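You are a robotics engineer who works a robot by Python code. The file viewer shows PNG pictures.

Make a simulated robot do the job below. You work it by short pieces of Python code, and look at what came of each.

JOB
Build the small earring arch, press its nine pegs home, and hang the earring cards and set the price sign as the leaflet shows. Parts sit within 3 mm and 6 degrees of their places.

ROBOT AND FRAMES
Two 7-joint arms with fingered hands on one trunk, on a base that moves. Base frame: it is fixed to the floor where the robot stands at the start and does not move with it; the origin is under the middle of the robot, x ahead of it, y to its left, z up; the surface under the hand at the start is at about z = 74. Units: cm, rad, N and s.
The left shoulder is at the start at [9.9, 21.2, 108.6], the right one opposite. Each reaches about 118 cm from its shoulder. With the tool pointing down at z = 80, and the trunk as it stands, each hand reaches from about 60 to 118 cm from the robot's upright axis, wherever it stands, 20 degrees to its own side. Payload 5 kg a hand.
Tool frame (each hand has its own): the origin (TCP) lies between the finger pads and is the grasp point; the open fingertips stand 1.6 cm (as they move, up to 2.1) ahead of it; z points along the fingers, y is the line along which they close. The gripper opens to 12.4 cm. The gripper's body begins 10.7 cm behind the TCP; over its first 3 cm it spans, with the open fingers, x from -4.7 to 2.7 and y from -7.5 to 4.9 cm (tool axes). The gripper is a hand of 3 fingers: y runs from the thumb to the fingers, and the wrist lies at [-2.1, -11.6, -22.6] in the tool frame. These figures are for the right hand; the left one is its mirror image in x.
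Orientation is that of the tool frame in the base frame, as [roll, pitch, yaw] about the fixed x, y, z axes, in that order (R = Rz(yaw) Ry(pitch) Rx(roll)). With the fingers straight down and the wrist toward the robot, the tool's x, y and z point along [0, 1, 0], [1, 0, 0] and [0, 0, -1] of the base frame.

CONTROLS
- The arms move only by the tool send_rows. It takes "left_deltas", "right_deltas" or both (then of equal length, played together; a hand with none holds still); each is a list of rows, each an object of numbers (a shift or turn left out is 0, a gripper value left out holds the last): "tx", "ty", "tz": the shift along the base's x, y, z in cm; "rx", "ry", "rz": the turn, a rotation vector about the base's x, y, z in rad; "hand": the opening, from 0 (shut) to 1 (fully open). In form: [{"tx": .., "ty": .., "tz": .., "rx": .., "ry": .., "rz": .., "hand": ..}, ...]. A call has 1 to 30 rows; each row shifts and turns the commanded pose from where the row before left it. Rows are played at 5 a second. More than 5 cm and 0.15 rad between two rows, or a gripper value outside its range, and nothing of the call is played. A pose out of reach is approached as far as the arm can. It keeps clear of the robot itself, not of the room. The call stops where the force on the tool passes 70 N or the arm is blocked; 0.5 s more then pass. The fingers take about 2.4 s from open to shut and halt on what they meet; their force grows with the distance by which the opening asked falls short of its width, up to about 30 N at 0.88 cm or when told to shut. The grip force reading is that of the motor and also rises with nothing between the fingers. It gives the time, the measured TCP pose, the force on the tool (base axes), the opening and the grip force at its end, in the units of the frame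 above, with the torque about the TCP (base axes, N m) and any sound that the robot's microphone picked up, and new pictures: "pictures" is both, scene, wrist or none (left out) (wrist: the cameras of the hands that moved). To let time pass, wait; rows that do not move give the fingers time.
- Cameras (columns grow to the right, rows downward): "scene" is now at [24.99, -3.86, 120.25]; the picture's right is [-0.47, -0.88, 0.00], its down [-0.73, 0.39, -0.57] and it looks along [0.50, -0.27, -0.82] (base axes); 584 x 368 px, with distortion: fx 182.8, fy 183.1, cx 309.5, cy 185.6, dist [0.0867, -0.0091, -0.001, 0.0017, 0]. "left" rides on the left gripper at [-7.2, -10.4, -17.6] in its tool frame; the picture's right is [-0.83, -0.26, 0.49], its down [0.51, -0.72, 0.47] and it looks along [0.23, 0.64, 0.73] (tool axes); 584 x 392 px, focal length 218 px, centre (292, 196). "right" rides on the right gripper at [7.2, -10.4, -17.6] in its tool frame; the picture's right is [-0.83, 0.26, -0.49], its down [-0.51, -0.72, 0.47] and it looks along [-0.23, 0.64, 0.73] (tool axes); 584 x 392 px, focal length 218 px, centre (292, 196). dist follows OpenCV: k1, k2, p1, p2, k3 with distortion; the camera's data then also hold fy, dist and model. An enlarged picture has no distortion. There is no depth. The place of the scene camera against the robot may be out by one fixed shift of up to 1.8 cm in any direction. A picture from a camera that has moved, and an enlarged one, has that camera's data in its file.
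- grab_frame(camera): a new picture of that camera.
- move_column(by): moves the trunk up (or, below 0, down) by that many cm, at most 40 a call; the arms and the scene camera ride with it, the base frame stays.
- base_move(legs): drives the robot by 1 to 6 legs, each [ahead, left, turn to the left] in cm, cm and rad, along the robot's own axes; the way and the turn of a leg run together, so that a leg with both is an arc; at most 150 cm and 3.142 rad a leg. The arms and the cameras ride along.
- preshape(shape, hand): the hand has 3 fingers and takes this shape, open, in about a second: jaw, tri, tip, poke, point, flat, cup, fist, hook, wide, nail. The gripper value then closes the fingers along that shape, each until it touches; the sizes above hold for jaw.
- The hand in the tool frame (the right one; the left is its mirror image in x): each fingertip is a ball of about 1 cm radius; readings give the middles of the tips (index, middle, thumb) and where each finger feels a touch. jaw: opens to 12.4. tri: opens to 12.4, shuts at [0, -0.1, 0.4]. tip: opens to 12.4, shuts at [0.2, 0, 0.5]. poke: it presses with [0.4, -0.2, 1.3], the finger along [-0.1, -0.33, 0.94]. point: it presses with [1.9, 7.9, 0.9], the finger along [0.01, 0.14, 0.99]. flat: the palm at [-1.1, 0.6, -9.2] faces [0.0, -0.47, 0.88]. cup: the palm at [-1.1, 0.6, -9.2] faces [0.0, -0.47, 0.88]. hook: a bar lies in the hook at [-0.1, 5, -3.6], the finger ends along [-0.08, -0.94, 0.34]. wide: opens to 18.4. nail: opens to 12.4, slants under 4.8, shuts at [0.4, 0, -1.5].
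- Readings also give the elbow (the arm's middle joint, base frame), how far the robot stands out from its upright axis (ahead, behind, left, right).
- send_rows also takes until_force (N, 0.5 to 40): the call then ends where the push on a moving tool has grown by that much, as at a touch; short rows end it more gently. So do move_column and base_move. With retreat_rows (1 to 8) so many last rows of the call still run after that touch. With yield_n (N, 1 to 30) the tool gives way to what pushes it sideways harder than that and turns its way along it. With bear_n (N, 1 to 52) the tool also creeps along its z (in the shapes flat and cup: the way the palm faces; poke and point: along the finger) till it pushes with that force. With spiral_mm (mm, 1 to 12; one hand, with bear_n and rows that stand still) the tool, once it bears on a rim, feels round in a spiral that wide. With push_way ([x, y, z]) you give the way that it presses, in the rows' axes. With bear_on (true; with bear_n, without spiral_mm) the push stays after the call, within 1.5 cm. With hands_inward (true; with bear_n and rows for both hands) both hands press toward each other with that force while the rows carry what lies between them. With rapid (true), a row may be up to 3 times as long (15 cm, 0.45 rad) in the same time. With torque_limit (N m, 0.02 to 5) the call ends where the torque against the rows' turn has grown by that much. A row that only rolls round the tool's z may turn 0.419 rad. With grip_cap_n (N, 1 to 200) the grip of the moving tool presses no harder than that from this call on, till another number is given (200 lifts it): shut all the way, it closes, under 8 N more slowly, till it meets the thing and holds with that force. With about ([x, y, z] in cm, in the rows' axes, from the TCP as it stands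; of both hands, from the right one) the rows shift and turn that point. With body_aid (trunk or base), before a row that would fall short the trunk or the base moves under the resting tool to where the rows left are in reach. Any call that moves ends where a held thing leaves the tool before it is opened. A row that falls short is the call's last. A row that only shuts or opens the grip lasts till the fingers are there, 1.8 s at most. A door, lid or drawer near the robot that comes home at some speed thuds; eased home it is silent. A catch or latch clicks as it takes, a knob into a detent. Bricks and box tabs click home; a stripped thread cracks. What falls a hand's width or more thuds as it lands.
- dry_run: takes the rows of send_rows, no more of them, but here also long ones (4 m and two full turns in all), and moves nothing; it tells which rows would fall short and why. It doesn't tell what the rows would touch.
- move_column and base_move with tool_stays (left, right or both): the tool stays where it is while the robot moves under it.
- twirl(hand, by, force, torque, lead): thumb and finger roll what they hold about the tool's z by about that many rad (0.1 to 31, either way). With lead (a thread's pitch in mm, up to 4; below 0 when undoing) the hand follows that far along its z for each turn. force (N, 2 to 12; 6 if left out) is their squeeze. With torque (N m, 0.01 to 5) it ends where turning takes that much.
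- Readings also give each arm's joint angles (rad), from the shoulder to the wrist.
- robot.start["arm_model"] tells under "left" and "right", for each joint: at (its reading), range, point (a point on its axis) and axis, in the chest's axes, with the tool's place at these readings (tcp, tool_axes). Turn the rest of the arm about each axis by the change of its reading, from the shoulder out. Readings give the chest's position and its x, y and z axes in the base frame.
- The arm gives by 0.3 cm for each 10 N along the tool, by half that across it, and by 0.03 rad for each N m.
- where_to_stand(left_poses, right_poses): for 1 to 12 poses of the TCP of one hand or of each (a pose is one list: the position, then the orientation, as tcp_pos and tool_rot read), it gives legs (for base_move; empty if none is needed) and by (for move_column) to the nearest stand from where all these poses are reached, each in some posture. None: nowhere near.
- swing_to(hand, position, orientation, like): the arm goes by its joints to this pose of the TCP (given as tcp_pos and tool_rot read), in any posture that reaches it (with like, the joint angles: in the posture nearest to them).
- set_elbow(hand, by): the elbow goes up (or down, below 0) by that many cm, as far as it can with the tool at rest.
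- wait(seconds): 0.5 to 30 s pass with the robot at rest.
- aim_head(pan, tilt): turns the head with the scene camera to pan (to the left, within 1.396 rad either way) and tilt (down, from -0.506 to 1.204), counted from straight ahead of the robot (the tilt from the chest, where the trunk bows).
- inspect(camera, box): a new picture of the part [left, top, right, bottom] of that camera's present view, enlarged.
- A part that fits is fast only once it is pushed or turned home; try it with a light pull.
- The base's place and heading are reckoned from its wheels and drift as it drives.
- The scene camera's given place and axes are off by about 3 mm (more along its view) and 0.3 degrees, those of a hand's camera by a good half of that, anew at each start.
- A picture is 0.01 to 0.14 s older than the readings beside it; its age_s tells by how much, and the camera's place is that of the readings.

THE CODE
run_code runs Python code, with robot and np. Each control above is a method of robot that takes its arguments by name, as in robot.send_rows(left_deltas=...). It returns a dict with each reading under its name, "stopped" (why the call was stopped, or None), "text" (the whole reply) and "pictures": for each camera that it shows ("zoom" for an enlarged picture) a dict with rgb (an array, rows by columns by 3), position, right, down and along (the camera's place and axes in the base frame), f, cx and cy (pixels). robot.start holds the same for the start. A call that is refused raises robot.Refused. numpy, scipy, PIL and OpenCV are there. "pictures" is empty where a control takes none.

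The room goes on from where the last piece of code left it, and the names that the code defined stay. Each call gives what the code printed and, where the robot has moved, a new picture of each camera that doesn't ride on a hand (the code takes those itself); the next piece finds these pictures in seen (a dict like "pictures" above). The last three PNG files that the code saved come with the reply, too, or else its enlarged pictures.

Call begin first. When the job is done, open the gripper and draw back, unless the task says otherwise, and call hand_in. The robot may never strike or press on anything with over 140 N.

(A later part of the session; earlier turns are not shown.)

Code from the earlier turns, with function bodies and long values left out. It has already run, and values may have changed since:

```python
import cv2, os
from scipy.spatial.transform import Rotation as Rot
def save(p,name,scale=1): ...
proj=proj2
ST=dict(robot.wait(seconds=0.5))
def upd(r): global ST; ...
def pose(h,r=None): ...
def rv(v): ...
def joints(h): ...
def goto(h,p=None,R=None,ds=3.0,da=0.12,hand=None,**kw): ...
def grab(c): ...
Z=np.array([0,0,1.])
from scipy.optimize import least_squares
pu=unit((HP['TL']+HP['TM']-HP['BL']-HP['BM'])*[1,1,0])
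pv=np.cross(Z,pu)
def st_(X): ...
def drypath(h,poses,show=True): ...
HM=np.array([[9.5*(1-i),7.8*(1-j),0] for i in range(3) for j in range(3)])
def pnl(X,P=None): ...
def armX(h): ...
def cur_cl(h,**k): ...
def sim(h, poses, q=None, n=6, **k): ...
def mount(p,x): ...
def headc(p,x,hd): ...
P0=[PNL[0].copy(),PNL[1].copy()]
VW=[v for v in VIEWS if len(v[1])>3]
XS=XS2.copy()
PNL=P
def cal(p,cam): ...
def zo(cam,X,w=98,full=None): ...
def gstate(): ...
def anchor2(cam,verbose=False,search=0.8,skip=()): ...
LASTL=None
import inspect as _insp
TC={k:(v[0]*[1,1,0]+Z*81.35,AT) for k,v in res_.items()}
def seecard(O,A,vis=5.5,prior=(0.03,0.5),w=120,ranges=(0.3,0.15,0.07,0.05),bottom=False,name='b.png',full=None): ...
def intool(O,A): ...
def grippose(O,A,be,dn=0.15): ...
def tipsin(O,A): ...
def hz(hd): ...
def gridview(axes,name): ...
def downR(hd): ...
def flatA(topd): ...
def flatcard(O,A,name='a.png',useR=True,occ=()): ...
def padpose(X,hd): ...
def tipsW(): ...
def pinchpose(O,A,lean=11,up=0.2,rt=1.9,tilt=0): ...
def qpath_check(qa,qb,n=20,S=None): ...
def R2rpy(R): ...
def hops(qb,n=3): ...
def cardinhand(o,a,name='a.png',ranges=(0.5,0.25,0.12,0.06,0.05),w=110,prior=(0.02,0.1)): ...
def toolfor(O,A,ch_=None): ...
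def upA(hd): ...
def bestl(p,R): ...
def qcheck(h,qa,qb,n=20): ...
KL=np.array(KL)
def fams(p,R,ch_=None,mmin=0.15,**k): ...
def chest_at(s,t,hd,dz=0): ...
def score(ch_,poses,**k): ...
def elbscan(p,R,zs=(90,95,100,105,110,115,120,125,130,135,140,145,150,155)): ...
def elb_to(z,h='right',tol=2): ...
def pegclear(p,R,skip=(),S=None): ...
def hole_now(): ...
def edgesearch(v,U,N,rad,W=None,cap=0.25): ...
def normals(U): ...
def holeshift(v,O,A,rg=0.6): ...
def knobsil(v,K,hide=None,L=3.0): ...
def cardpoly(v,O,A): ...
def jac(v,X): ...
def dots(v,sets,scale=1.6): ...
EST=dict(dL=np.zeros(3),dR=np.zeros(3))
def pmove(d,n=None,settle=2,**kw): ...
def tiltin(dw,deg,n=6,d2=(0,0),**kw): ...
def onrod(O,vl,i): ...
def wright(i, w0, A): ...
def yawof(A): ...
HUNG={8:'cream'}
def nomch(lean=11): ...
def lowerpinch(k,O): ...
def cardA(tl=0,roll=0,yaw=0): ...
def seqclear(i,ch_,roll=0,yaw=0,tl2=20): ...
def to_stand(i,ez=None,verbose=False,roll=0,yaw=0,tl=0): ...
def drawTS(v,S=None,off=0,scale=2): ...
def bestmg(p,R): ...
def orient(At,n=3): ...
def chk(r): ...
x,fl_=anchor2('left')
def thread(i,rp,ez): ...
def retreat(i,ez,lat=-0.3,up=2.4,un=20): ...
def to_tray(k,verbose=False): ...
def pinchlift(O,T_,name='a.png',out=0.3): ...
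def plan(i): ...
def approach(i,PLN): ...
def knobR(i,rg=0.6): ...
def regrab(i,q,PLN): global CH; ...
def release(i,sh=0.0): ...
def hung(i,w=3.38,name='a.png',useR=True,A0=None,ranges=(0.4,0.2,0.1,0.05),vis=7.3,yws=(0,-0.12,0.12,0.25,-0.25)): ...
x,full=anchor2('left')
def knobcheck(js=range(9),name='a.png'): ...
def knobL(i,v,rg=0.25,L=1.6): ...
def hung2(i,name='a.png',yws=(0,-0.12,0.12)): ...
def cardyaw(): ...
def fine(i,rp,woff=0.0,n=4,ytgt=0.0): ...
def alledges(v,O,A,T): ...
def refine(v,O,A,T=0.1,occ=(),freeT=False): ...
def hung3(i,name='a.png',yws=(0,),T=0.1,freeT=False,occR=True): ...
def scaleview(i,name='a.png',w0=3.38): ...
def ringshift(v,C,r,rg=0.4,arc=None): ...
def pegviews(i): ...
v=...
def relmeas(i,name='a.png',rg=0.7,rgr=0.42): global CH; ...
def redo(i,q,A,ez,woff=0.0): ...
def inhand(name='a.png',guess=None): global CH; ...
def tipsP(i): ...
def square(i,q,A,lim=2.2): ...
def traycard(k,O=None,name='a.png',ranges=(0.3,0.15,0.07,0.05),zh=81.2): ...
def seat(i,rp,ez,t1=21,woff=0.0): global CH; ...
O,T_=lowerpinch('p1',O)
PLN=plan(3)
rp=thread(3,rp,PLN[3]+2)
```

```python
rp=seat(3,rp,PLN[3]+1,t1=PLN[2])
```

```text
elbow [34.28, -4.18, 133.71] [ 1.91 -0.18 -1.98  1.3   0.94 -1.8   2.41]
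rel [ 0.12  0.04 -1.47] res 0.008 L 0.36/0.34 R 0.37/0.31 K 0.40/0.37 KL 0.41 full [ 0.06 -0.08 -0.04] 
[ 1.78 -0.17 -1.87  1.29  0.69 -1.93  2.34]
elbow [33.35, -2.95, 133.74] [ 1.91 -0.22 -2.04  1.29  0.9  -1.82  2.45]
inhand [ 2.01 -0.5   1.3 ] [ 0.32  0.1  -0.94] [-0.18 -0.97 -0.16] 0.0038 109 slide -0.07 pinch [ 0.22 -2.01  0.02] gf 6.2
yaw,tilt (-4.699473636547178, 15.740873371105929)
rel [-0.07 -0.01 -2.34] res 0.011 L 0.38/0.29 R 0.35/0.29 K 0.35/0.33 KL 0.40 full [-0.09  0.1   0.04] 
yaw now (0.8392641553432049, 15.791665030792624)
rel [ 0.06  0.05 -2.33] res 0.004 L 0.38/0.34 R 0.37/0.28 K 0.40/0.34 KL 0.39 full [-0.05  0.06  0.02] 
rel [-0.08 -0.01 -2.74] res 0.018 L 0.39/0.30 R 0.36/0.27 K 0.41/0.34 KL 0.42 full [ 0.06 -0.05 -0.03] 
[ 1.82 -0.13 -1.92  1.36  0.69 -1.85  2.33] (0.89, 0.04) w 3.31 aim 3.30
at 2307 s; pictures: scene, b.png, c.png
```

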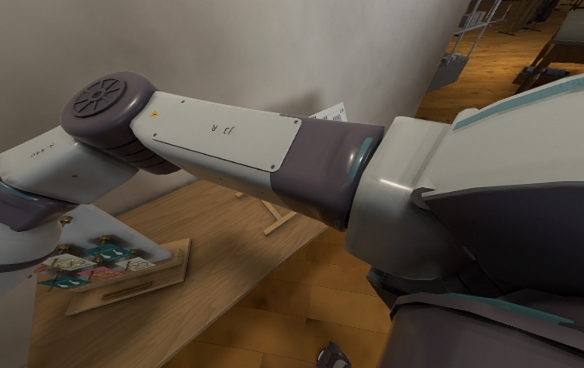

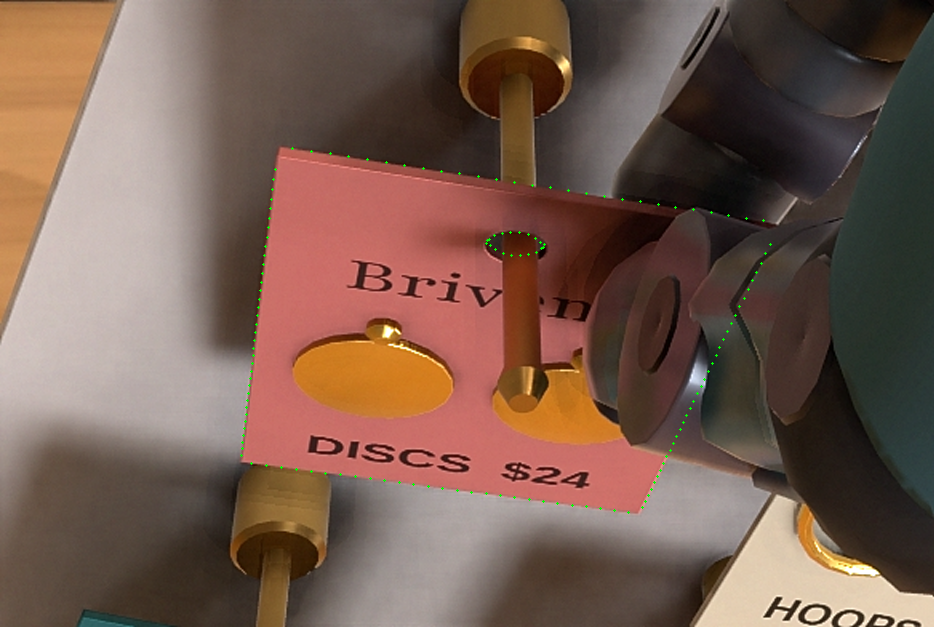

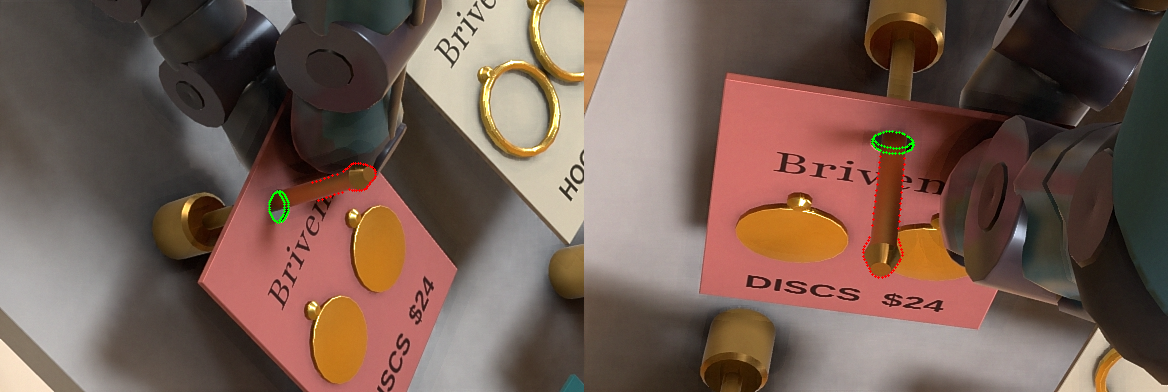

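```python
q,A=release(3)
```

```text
card 3 up -0.22 left 0.08 w 3.43 yaw 0.7 pitch -0.5 roll 0.2 0.005 125
two views: [-0.09  0.1   3.44] res 0.017 left only [-0.14  0.    3.29] yaw L 0.7 R 0.8 109 knobs 0.43 0.38
tips [[0.91, -2.31, -1.95], [-0.47, -1.93, 1.32]]
at 2312 s; pictures: scene, b.png
```

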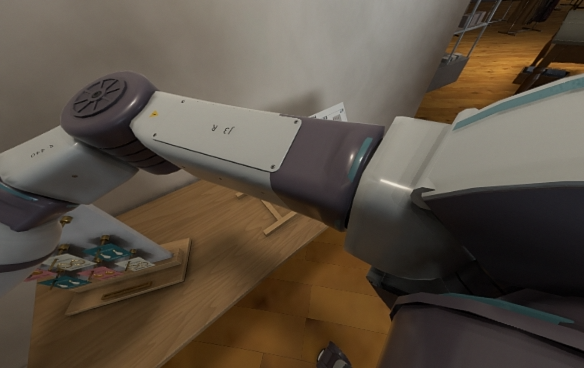

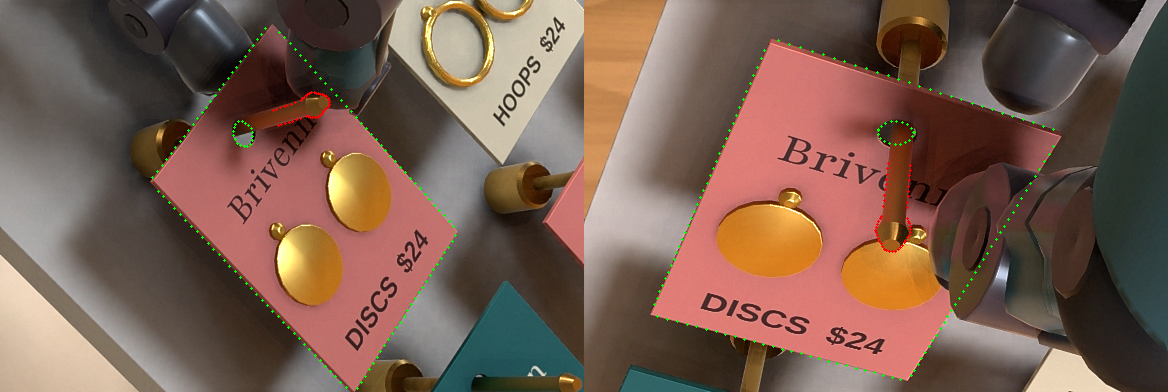

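```python
retreat(3,PLN[3]+1,lat=-0.1,up=2.2,un=15); HUNG[3]='pink'
q,A=hung2(3,'b.png')
full=grab('left'); save(full['rgb'],'a.png')
```

```text
[(0.95, 0.04), (0.91, 0.14), (0.89, 2.01), (3.22, 8.0)]
Traceback (most recent call last):
  File "code389", line 1, in <module>
    retreat(3,PLN[3]+1,lat=-0.1,up=2.2,un=15); HUNG[3]='pink'
    ~~~~~~~^^^^^^^^^^^^^^^^^^^^^^^^^^^^^^^^^^
  File "code339", line 5, in retreat
    if min(min(c_) for c_ in cl)<0.1: raise RuntimeError('tight')
                                      ^^^^^^^^^^^^^^^^^^^^^^^^^^^
RuntimeError: tight
at 2312 s; pictures: none, as the robot has not moved
```

```python
gstate()
chk(pmove([0.2,0,0.2],n=1))
retreat(3,PLN[3]+1,lat=-0.1,up=2.0,un=15); HUNG[3]='pink'
q,A=hung2(3,'b.png')
full=grab('left'); save(full['rgb'],'a.png')
```

```text
op 1.52 gf 0.0 None [0.2, 1.74, 0.52] [0.07, -1.83, 0.49] [0.2, -0.23, 0.08] z 100.32
[(0.83, 0.24), (0.95, 0.34), (1.01, 2.21), (3.32, 8.2)]
every row is in reach
elbow [34.24, -5.49, 134.32] [ 1.92 -0.15 -1.98  1.39  0.81 -1.82  2.38]
elbow [34.55, -5.4, 133.08] [ 1.88 -0.15 -1.83  1.44  0.96 -1.82  2.39]
[ 1.88 -0.15 -1.83  1.44  0.96 -1.82  2.39]
card 3 up -0.09 left 0.09 w 3.41 yaw 0.7 pitch -0.6 roll 0.1 0.0041 137
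two views: [-0.11  0.06  3.39] res 0.000 left only [-0.14  0.    3.31] yaw L 0.7 R 1.1 136 knobs 0.43 0.38
at 2320 s; pictures: scene, b.png, a.png
```

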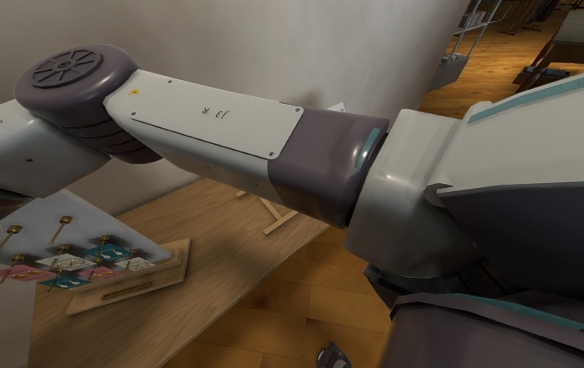

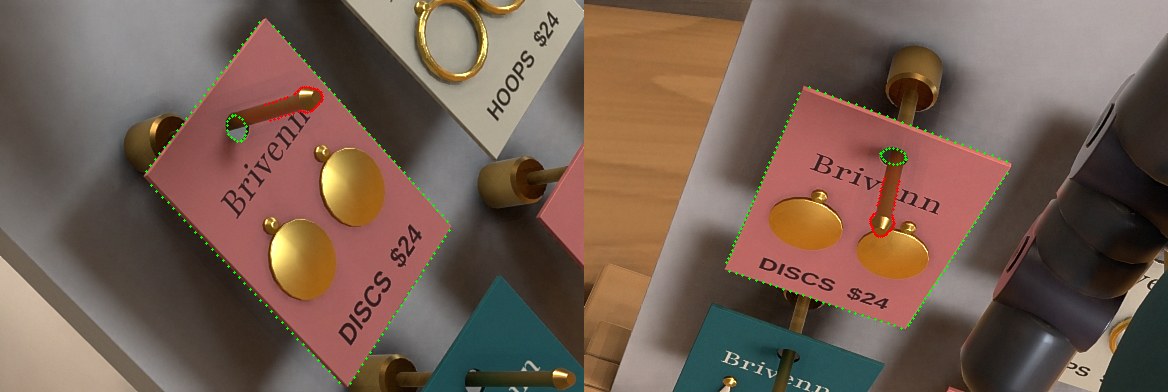

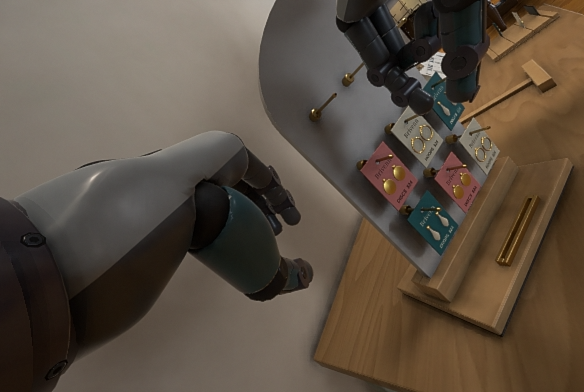

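```python
print({k:st_(TC[k][0]).round(2).tolist() for k in TC})
O1=np.array([31.51,-74.37,81.27]); d=O1-TC['p1'][0]; d[2]=0; print('p1 shift',d, d@pu, d@pv)
TC['p2']=(TC['p2'][0]+pu*(d@pu)*0.9+pv*(d@pv),TC['p2'][1])
to_tray('p2'); O,A=traycard('p2',name='b.png')
```

```text
{'c0': [-18.88, -40.17, 81.25], 'c1': [-19.27, -47.15, 81.25], 'c2': [-18.39, -55.79, 81.25], 't0': [-14.03, -39.76, 81.25], 't1': [-13.78, -47.67, 81.25], 't2': [-14.16, -55.47, 81.25], 'p0': [-9.35, -39.54, 81.25], 'p1': [-8.88, -47.36, 81.25], 'p2': [-8.83, -55.16, 81.25]}
p1 shift [-0.94  0.37  0.  ] -0.985666644706308 0.20889121451533574
elbow [-0.67, -56.83, 105.78] [ 0.5   0.95 -0.35  2.11  0.57 -1.19  0.87]
[-0.41  1.02  0.71  1.35  1.57 -0.68 -0.33]
p2 [ -9.49 -54.94  81.35] [ -9.41 -54.97  81.2 ] rot [ 1.5 -0.6  0.4] 0.0033 75
at 2345 s; pictures: scene, b.png
```

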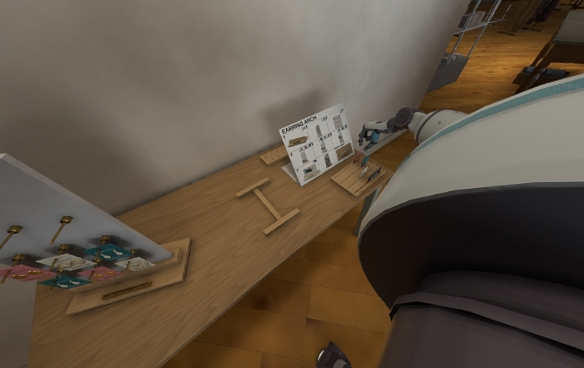

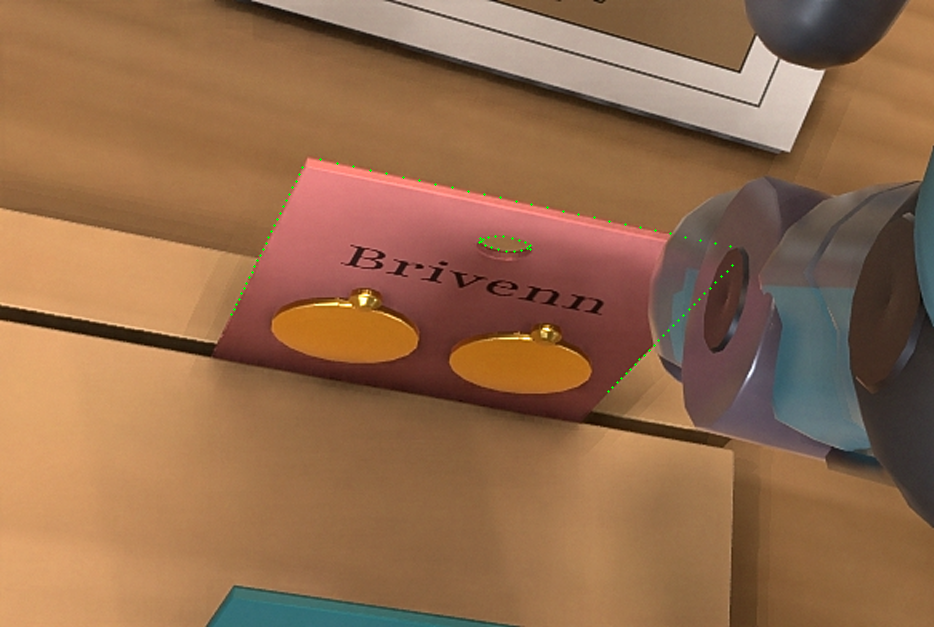

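```python
O,T_=lowerpinch('p2',O)
```

```text
p2 [ -9.53 -54.95  81.14] [ -9.57 -54.94  81.2 ] rot [ 1.7 -0.4  0.2] 0.0034 81
[[0.51, -2.46, -1.77], [0.28, -1.96, 2.13]]
at 2348 s; pictures: scene, a.png
```

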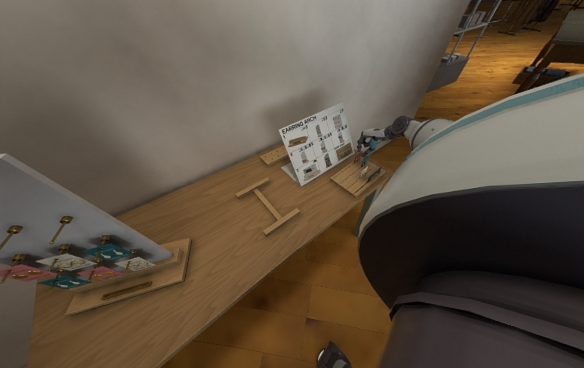

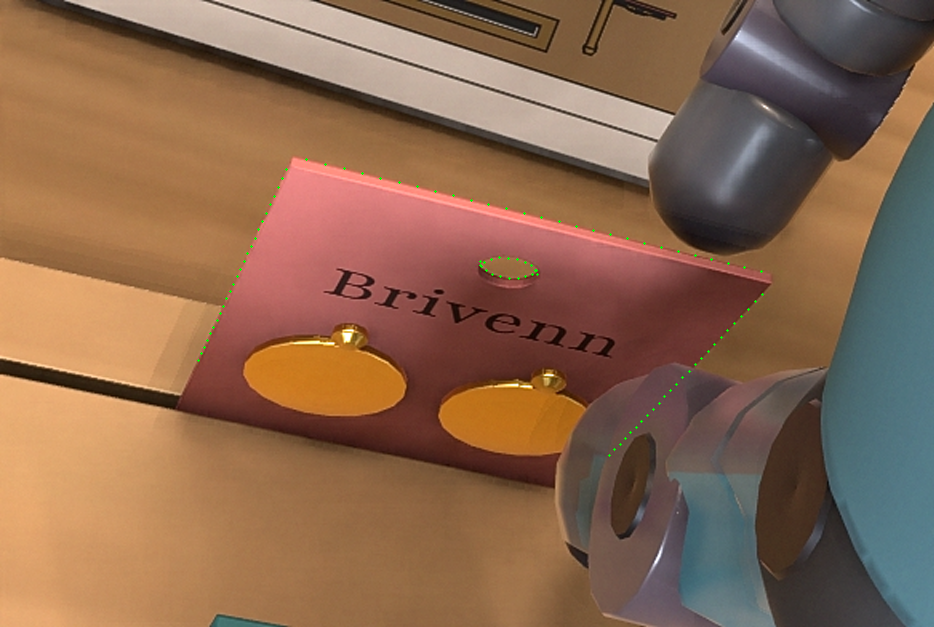

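```python
pinchlift(O,T_,out=0.15); PLN=plan(2)
```

```text
op 0.0 gf 11.4 [[0.21, 0.2, 0.35], None, [0.03, 0.14, 0.37]] [0.27, 0.79, 0.5] [-0.03, -0.63, 0.31] [0.09, -0.06, 0.18] z 81.72
  op 0.0 gf 12.1 [[0.19, 0.18, 0.42], None, [0.25, 0.04, 0.33]] [0.27, 0.79, 0.5] [-0.03, -0.63, 0.31] [0.14, -0.13, -0.49] z 92.8
inhand [ 1.91 -0.33  0.55] [ 0.16  0.08 -0.98] [-0.21 -0.97 -0.11] 0.0033 107 slide 0.05 pinch [-0.1  -1.84 -0.01] gf 12.1
plan 2 roll 0 yaw 0 tilt 21 pegs 7.73 panel 0.58 margin (0.22, 150)
at 2355 s; pictures: scene, a.png
```

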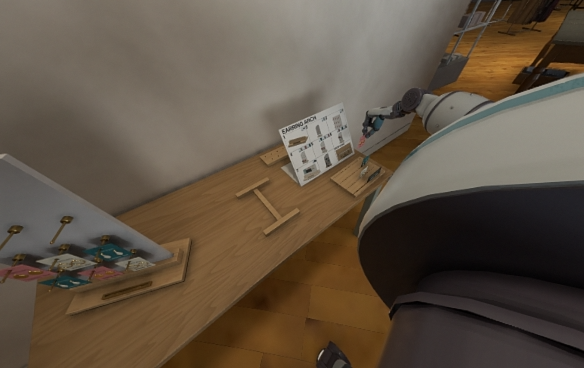

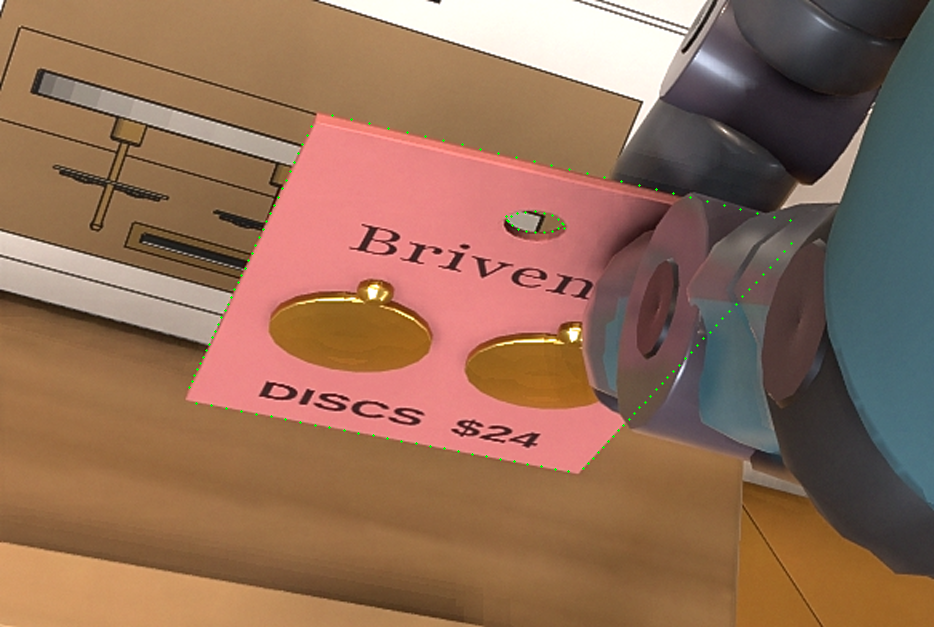

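```python
print(HM, PNL[0]); print(pose('left'))
```

```text
[[ 9.5  7.8  0. ]
 [ 9.5  0.   0. ]
 [ 9.5 -7.8  0. ]
 [ 0.   7.8  0. ]
 [ 0.   0.   0. ]
 [ 0.  -7.8  0. ]
 [-9.5  7.8  0. ]
 [-9.5  0.   0. ]
 [-9.5 -7.8  0. ]] [57.92 19.74 99.96]
(array([ 65.46,  42.52, 102.64]), array([[ 0.88,  0.22,  0.42],
       [ 0.42, -0.78, -0.46],
       [ 0.23,  0.58, -0.78]]))
at 2355 s; pictures: none, as the robot has not moved
```

```python
rp=approach(2,PLN); print(cur_cl('right'), ST['right_elbow'])
```

```text
elbow [12.49, -60.03, 138.02] [ 2.23  1.13 -2.5   2.13  0.42 -0.78  1.86]
elbow [25.85, -41.28, 152.7] [ 2.41  0.6  -2.18  2.38  0.98 -1.38  2.36]
elbow [32.06, -17.36, 152.79] [ 2.31  0.08 -2.04  2.06  1.28 -1.58  2.69]
elbow [32.38, -12.11, 151.19] [ 2.27 -0.03 -2.04  1.91  1.33 -1.72  2.79]
  op 0.0 gf 12.3 [[0.23, 0.23, 0.39], None, [0.2, 0.04, 0.38]] [0.27, 0.79, 0.5] [0.03, -0.7, 0.36] None z 109.37
rel [1.12 0.59 4.8 ] res 0.188 L 0.00/0.00 R 0.46/0.39 K 0.47/0.41 KL 0.37 full [-0.11  0.1   0.11] POOR
Traceback (most recent call last):
  File "code395", line 1, in <module>
    rp=approach(2,PLN); print(cur_cl('right'), ST['right_elbow'])
  File "code342", line 6, in approach
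    rp=relmeas(i,None,rg=0.9);im=EST['im']
  File "code367", line 4, in relmeas
    rp=_rel(i,name,rg,rgr)
  File "code351", line 35, in relmeas
    if not good: save(EST['im'],'a.png');raise RuntimeError('poor fit')
                                         ^^^^^^^^^^^^^^^^^^^^^^^^^^^^^^
RuntimeError: poor fit
at 2381 s; pictures: scene, a.png
```

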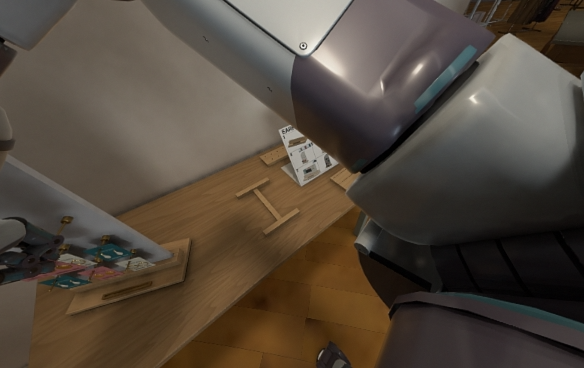

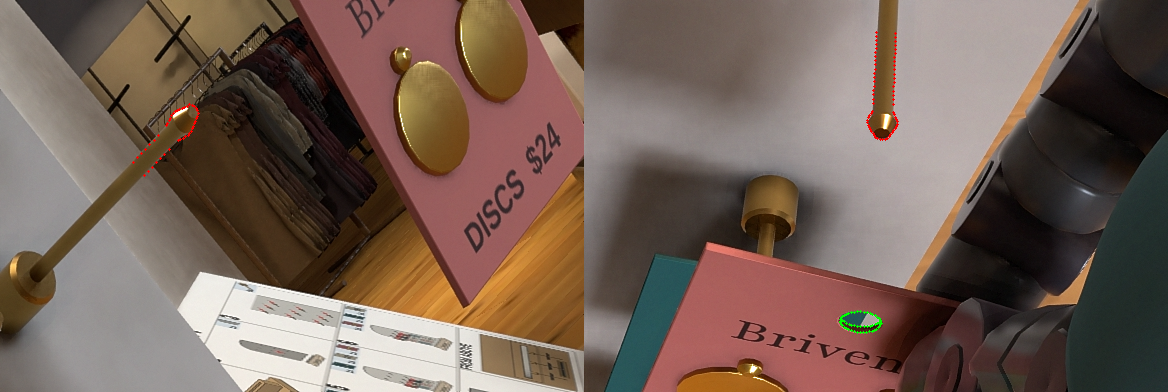

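```python
full=grab('left'); O,A=hole_now(); print(proj(full,O), [proj(full,KL[i]).round(0).tolist() for i in range(9)])
save(cv2.resize(full['rgb'],None,fx=2,fy=2),'a.png')
print(full['position'],full['right'],full['down'],full['along'])
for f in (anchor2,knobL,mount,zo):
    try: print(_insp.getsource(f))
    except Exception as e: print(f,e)
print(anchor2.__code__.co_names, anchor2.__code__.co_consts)
```

```text
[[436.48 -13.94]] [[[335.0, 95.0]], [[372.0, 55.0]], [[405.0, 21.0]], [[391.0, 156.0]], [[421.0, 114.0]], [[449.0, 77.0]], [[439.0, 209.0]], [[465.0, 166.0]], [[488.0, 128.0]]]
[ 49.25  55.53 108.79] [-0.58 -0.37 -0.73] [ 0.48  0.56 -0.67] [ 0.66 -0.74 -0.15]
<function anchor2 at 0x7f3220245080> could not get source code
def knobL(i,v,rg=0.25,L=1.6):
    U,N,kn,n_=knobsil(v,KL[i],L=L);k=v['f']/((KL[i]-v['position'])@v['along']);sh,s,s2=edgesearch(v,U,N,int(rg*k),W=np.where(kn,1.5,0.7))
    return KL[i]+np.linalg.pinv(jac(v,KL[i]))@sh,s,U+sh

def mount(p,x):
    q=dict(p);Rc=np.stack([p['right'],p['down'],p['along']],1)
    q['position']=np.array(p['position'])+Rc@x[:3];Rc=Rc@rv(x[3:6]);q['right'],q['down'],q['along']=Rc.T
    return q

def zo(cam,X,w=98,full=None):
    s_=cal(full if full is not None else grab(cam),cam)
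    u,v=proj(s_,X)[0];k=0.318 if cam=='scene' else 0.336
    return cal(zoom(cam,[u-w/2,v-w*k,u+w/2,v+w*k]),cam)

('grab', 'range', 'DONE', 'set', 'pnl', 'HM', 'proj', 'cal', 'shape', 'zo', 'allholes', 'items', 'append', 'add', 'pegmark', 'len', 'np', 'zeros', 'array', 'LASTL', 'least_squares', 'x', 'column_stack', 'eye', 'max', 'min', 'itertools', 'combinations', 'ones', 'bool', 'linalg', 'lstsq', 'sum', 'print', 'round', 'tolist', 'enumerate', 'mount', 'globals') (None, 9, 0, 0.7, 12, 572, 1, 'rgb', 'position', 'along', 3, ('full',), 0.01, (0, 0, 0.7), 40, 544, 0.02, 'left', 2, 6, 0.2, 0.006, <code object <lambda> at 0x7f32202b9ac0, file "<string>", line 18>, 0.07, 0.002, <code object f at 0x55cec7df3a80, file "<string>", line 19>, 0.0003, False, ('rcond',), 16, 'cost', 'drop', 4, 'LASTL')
at 2381 s; pictures: a.png
```

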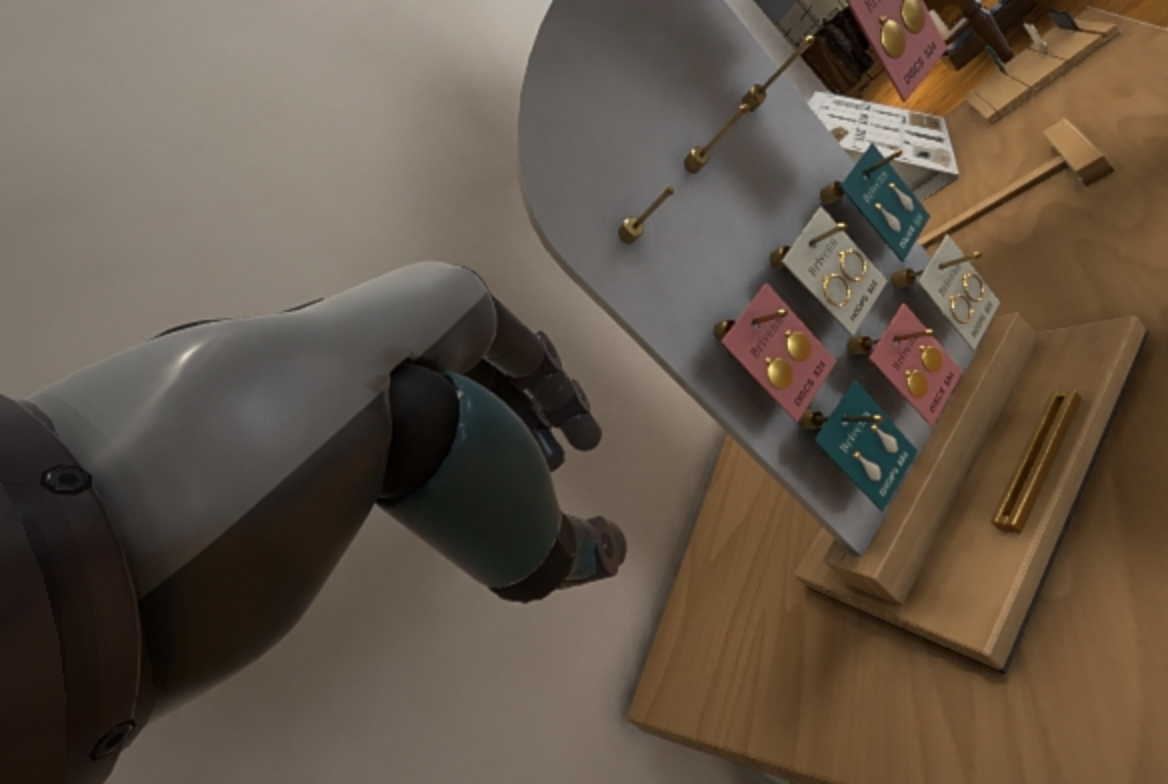

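```python
pl,Rl=pose('left'); tg=(pl+Z*9,Rl)
print(sim('left',[tg]), drypath('left',[tg])); print(joints('left'), ST['left_elbow'])
XR,_=armX('right');XL,_=armX('left');print(min(np.linalg.norm(a-(b+Z*9)) for a in XR for b in XL))
```

```text
every row is in reach
{'arm': 25.3, 'hand': 8.0, 'mg': 0.72, 'err': 0.0, 'q': array([ 1.18,  0.84, -0.55,  1.18,  2.13, -1.17, -1.42])} True
[ 1.09  0.8  -0.55  1.11  2.14 -1.16 -1.56] [11.08, 57.75, 111.44]
33.15552299615557
at 2381 s; pictures: scene
```

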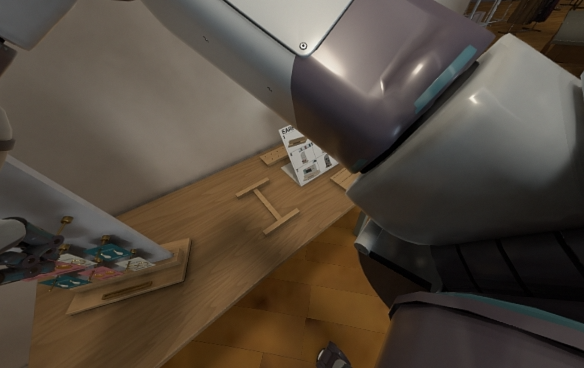

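```python
ch0=np.array(ST['chest_pos']) if 'chest_pos' in ST else None
pr0=pose('right')[0]
r=goto('left',*tg,ds=2,da=0.1); upd(robot.wait(seconds=1.0)); print(r['stopped'],pose('left')[0],pose('right')[0]-pr0)
PL3,RL3=tg
x,fl_=anchor2('left'); print(x)
v=mount(cal(fl_,'left'),x); O,A=hole_now()
save(dots(v,[(proj(v,np.array([KL[i] for i in range(9)])),(255,0,0)),(proj(v,O),(0,255,0))],2.0),'a.png')
```

```text
None [ 65.43  42.44 111.67] [-0.03  0.02  0.  ]
Traceback (most recent call last):
  File "code398", line 5, in <module>
    x,fl_=anchor2('left'); print(x)
          ~~~~~~~^^^^^^^^
  File "code7", line 17, in proj2
    uv=np.stack([p['f']*x+p['cx'],p.get('fy',p['f'])*y+p['cy']],1);uv[bad]=-1000
                                                                   ~~^^^^^
IndexError: boolean index did not match indexed array along axis 1; size of axis is 2 but size of corresponding boolean axis is 3
at 2384 s; pictures: scene
```

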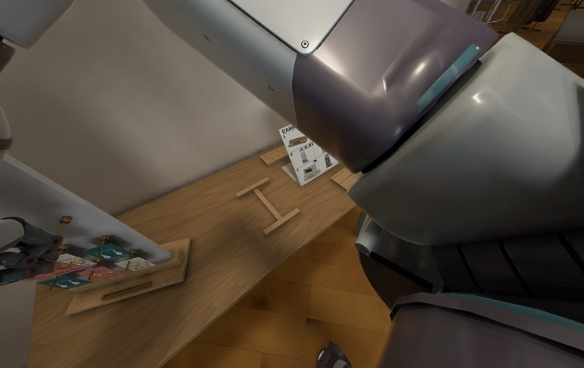

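```python
import traceback
try: x,fl_=anchor2('left')
except Exception as e:
    tb=e.__traceback__
    while tb:
        print(tb.tb_frame.f_code.co_name,tb.tb_lineno,{k:(getattr(v,'shape',None) or (len(v) if hasattr(v,'__len__') else v)) for k,v in tb.tb_frame.f_locals.items() if k not in globals() or tb.tb_frame.f_code.co_name!='<module>'} if tb.tb_frame.f_code.co_name!='<module>' else ''); tb=tb.tb_next
print(LASTL)
full=grab('left'); save(cv2.resize(full['rgb'],None,fx=2,fy=2),'a.png')
```

```text
<module> 2 
anchor2 5 {'cam': 4, 'verbose': False, 'search': 0.8, 'skip': 0, 'full': 9, 'i': 8, 'opn': 0, 'seenf': 0, 'X': (3,), 'obs': 0}
proj2 17 {'p': 9, 'X': (3, 3), 'c': (3, 3, 3), 'bad': (3, 3), 'x': (3, 3), 'y': (3, 3), 'uv': (3, 2, 3)}
{'position': array([ 49.53,  55.26, 108.99]), 'right': array([-0.58, -0.37, -0.73]), 'down': array([ 0.48,  0.57, -0.67]), 'along': array([ 0.66, -0.74, -0.15]), 'f': 217.8, 'cx': 292.0, 'cy': 196.0, 'age_s': 0.036, 'rgb': array([[[123, 118, 107],
        [124, 119, 109],
        [123, 118, 108],
        ...,
        [106,  70,  30],
        [105,  69,  29],
        [105,  68,  29]],

       [[122, 117, 108],
        [122, 116, 108],
        [124, 118, 110],
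        ...,
        [106,  70,  29],
        [106,  70,  29],
        [105,  69,  29]],

       [[124, 117, 110],
        [123, 117, 110],
        [123, 117, 109],
        ...,
        [104,  68,  26],
        [107,  71,  30],
        [110,  74,  34]],

       ...,

       [[ 24,  14,   8],
        [ 26,  15,  10],
        [ 26,  14,   8],
        ...,
        [103,  75,  48],
        [105,  78,  50],
        [104,  77,  49]],

       [[ 25,  14,   9],
        [ 26,  15,  10],
        [ 25,  14,   9],
        ...,
        [103,  75,  48],
        [103,  76,  48],
        [105,  78,  49]],

       [[ 24,  14,   8],
        [ 26,  16,  11],
        [ 25,  15,  10],
        ...,
        [104,  76,  49],
        [103,  76,  48],
        [104,  78,  49]]], shape=(392, 584, 3), dtype=uint8)}
at 2384 s; pictures: a.png
```

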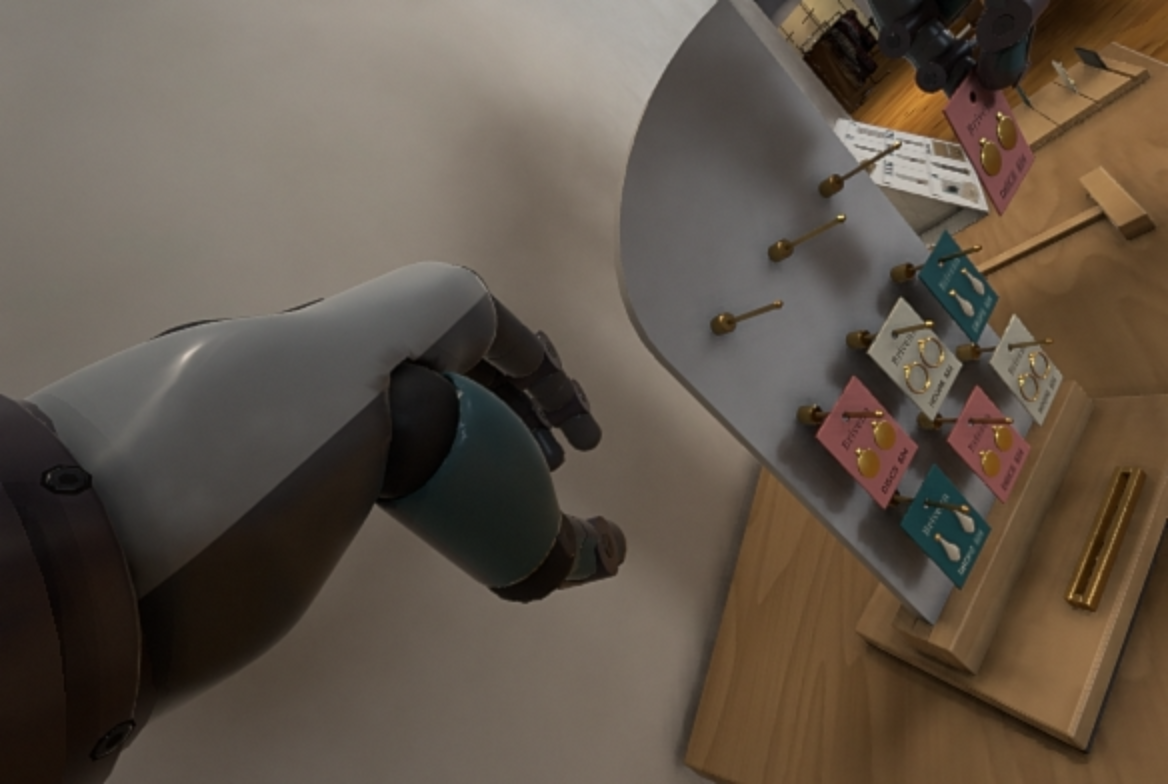

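```python
print(type(P0), len(VW), [ (c_,len(o_)) for c_,o_,_ in VW])
def _recal():
    Pz=[PNL[0].copy(),PNL[1].copy()]
    def unp(x): return [Pz[0]+x[:3],rv(x[3:6])@Pz[1]],x[6:12],x[12:18],XS+x[18:27],np.array([1+x[27],1+x[28],1])
    def res(x,sp=0.05,sr=0.002):
        P,xl,xr,xs,k=unp(x);out=[];pri=[]
        for j,(cam,obs,hd) in enumerate(VW):
            e=[];d=x[29+6*j:35+6*j];pri.append(d/np.array([sp]*3+[sr]*3))
            for zz,i,uv,_,_ in obs:
                q=mount(headc(zz,xs,hd),d) if cam=='scene' else mount(zz,(xl if cam=='left' else xr)+d)
                X=pnl(HM[i]*k,P);e.append((proj(q,X)[0]-uv)*np.linalg.norm(X-q['position'])/q['f'])
            out.append(np.array(e).reshape(-1,2))
        sg=np.array([0.17,0.17,0.25,0.003,0.003,0.003])
        return np.concatenate([np.vstack(out).ravel()/0.008,xl/sg,xr/sg,x[18:21]/0.3,x[21:24]/0.002,x[24:27]/0.1]+pri)
    s=least_squares(res,np.zeros(29+6*len(VW)),x_scale='jac');return s
S_=_recal();print(S_.cost,S_.x[:6].round(4));print('L',S_.x[6:12].round(4).tolist(),'R',S_.x[12:18].round(4).tolist())
vr_=EST['views'][1];g_=grab('right');Rc=np.stack([g_['right'],g_['down'],g_['along']],1);Rv=np.stack([vr_['right'],vr_['down'],vr_['along']],1)
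print('from last view',(Rc.T@(vr_['position']-g_['position']-(pr0-pose('right')[0]))).round(4).tolist(),Rot.from_matrix(Rc.T@Rv).as_rotvec().round(4).tolist())
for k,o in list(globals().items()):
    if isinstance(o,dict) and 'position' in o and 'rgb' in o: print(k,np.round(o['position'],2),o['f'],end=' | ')
```

```text
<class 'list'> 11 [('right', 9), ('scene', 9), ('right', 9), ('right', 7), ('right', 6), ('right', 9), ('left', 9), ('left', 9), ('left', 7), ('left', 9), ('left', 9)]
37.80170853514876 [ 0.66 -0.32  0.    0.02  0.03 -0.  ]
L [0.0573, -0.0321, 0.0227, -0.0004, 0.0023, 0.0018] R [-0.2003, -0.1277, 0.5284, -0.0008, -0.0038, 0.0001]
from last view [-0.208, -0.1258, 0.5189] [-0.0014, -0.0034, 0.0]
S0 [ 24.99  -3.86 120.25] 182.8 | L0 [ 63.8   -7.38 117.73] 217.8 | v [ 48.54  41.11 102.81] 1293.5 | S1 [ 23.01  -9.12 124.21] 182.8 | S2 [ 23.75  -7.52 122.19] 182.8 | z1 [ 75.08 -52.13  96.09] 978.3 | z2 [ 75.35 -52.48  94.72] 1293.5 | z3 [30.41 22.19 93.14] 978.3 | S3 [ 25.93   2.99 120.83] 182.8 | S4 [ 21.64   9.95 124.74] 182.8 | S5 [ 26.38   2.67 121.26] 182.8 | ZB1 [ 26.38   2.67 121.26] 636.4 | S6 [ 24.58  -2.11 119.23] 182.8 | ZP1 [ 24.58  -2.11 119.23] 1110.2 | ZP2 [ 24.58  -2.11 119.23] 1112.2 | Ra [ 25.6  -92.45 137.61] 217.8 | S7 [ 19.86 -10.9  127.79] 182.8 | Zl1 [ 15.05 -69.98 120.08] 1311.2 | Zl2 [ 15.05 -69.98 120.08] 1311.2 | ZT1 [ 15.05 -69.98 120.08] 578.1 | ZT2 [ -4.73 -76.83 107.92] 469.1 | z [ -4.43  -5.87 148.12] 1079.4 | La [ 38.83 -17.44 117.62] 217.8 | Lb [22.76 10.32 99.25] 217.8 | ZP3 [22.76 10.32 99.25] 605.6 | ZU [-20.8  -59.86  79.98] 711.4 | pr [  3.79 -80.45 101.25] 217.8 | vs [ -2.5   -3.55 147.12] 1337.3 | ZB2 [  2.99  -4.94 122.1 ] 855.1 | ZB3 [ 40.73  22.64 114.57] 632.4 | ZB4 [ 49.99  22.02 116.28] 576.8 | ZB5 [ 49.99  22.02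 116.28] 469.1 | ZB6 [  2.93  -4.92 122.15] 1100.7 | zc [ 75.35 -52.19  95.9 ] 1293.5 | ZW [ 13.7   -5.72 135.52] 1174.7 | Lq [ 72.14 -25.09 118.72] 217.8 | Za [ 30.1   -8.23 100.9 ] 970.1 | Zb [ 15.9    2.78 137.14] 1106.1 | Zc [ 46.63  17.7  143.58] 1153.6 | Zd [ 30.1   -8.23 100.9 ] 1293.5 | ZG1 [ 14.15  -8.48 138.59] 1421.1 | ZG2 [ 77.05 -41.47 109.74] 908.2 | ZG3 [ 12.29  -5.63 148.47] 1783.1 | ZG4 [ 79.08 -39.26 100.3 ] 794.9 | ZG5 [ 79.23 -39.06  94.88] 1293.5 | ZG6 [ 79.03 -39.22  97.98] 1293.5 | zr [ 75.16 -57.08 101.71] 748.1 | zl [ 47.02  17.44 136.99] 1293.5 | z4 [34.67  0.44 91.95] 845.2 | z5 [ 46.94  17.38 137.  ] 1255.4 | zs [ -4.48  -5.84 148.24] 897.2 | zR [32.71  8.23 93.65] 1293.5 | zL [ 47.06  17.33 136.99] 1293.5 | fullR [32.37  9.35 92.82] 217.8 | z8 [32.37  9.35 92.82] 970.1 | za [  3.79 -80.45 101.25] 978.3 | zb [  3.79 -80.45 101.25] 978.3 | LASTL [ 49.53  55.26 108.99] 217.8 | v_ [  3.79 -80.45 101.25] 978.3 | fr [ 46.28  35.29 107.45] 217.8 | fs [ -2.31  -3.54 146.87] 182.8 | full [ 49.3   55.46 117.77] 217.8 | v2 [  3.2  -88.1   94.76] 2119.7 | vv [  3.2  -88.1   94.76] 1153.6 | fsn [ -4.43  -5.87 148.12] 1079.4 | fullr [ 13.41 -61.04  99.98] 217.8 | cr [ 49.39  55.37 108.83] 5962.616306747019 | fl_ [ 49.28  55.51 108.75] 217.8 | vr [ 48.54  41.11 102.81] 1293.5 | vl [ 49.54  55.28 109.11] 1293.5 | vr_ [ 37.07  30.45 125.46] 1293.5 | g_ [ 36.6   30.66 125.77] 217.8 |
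at 2384 s; pictures: none, as the robot has not moved
```

```python
XL=S_.x[6:12].copy();XR=S_.x[12:18].copy();CALBACKUP=(XL.copy(),XR.copy())
x,fl_=anchor2('left',verbose=True); print(x)
EST['dL']=np.zeros(3);EST['dR']=np.zeros(3)
rp=relmeas(2,'a.png',rg=0.9)
```

```text
left [2.692, 2.763, 1.56, 0.089, -0.067, -0.016] cost 8705.8 drop [8, 5] [(8, [3.11, 0.77]), (2, [0.009, -0.015]), (0, [-0.604, -0.33]), (5, [1.233, 0.119]), (1, [-0.272, -0.215])]
[ 2.69  2.76  1.56  0.09 -0.07 -0.02]
rel [0.79 0.42 4.88] res 0.096 L 0.30/0.29 R 0.46/0.40 K 0.47/0.42 KL 0.27 full [-0.11  0.07  0.12] POOR
Traceback (most recent call last):
  File "code403", line 4, in <module>
    rp=relmeas(2,'a.png',rg=0.9)
  File "code367", line 4, in relmeas
    rp=_rel(i,name,rg,rgr)
  File "code351", line 35, in relmeas
    if not good: save(EST['im'],'a.png');raise RuntimeError('poor fit')
                                         ^^^^^^^^^^^^^^^^^^^^^^^^^^^^^^
RuntimeError: poor fit
at 2384 s; pictures: a.png
```

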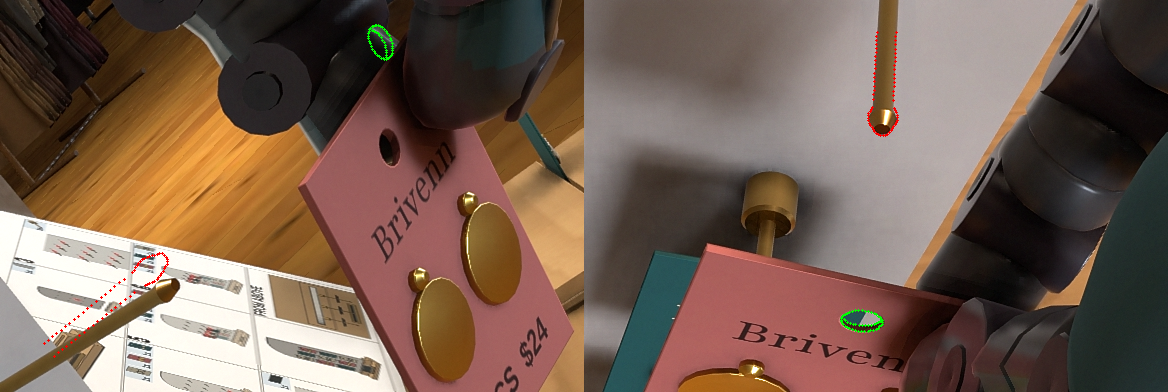

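```python
import types,dis
def usedglobals():
    U={}
    def walk(co,nm):
        for ins in dis.get_instructions(co):
            if ins.opname=='LOAD_GLOBAL': U.setdefault(ins.argval,set()).add(nm)
        for k_ in co.co_consts:
            if isinstance(k_,types.CodeType): walk(k_,nm)
    for nm,o in list(globals().items()):
        if isinstance(o,types.FunctionType) and o.__globals__ is globals(): walk(o.__code__,nm)
    return U
UG=usedglobals()
print({n_:sorted(UG[n_]) for n_ in ['src','s_','S_','g_','Rc','Rv','vr_','pr0','ch0','tg','pl','Rl','O1','d','f','o','k','nm','oo','l','tb','x','fl_','full','r','re','O','A','q','v'] if n_ in UG})
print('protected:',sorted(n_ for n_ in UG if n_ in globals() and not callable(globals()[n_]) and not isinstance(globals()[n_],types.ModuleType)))
LASTL=None
x,fl_=anchor2('left',verbose=True); x,fl_=anchor2('left',verbose=True)
EST['dL']=np.zeros(3);EST['dR']=np.zeros(3)
rp=relmeas(2,'a.png',rg=0.9)
```

```text
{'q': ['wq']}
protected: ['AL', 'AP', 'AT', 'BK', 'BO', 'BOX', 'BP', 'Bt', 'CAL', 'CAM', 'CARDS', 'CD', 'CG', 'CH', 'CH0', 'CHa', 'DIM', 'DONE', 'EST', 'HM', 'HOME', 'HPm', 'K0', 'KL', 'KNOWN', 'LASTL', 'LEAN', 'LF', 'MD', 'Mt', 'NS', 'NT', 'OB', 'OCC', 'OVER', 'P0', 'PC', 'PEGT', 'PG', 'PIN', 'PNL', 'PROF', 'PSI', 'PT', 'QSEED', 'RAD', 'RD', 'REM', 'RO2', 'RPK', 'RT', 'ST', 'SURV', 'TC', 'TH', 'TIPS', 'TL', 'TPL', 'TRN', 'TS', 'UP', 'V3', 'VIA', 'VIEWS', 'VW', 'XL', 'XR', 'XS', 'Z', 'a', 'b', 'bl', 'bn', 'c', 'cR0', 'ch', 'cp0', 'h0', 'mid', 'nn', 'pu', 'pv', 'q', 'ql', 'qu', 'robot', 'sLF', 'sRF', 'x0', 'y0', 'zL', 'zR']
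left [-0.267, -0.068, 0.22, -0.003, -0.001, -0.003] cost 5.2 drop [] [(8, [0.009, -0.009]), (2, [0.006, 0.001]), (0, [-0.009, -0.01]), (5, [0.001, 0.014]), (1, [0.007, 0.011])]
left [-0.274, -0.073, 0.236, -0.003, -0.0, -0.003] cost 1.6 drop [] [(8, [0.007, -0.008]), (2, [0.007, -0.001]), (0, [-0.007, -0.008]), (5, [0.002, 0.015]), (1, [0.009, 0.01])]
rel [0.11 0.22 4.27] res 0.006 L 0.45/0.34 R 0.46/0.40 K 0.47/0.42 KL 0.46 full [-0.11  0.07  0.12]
at 2384 s; pictures: a.png
```

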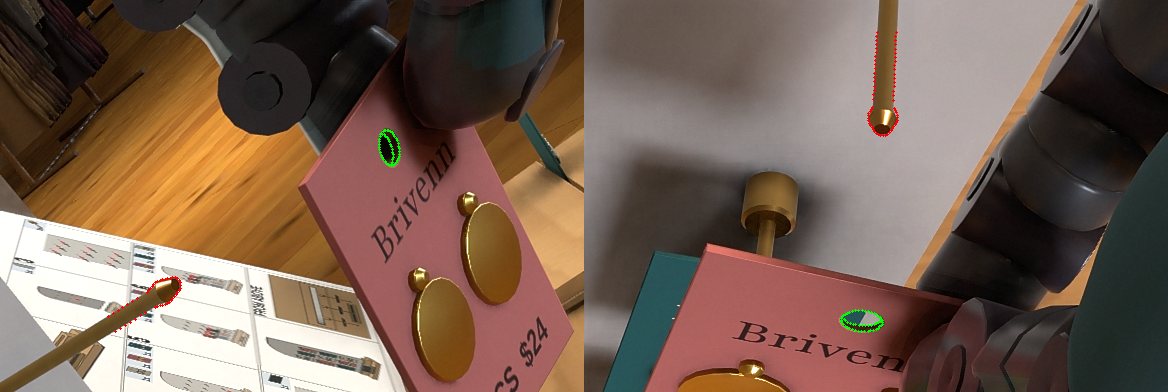

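```python
chk(pmove(np.array([0,0,3.5])-rp));chk(pmove([0,0,-2.1],until_force=2.5));rp=relmeas(2,'a.png',rg=0.45);gstate()
pp,RR=pose('right');print(joints('right'),pegclear(pp+EST['dL'],RR,skip=(2,)),cur_cl('right',pegs=False),ST['right_elbow'])
```

```text
rel [0.13 0.04 1.41] res 0.008 L 0.47/0.35 R 0.45/0.38 K 0.46/0.40 KL 0.00 full [ 0.03  0.04 -0.06] 
  op 0.0 gf 12.3 [[0.17, 0.2, 0.38], None, [0.19, 0.14, 0.41]] [0.27, 0.79, 0.5] [0.04, -0.6, 0.26] [-0.26, -0.23, 0.1] z 109.56
[ 2.28  0.04 -2.06  1.89  1.29 -1.68  2.72] (8.41, 3.6) (14.2, 4.5) [32.31, -15.09, 151.22]
at 2387 s; pictures: scene, a.png
```

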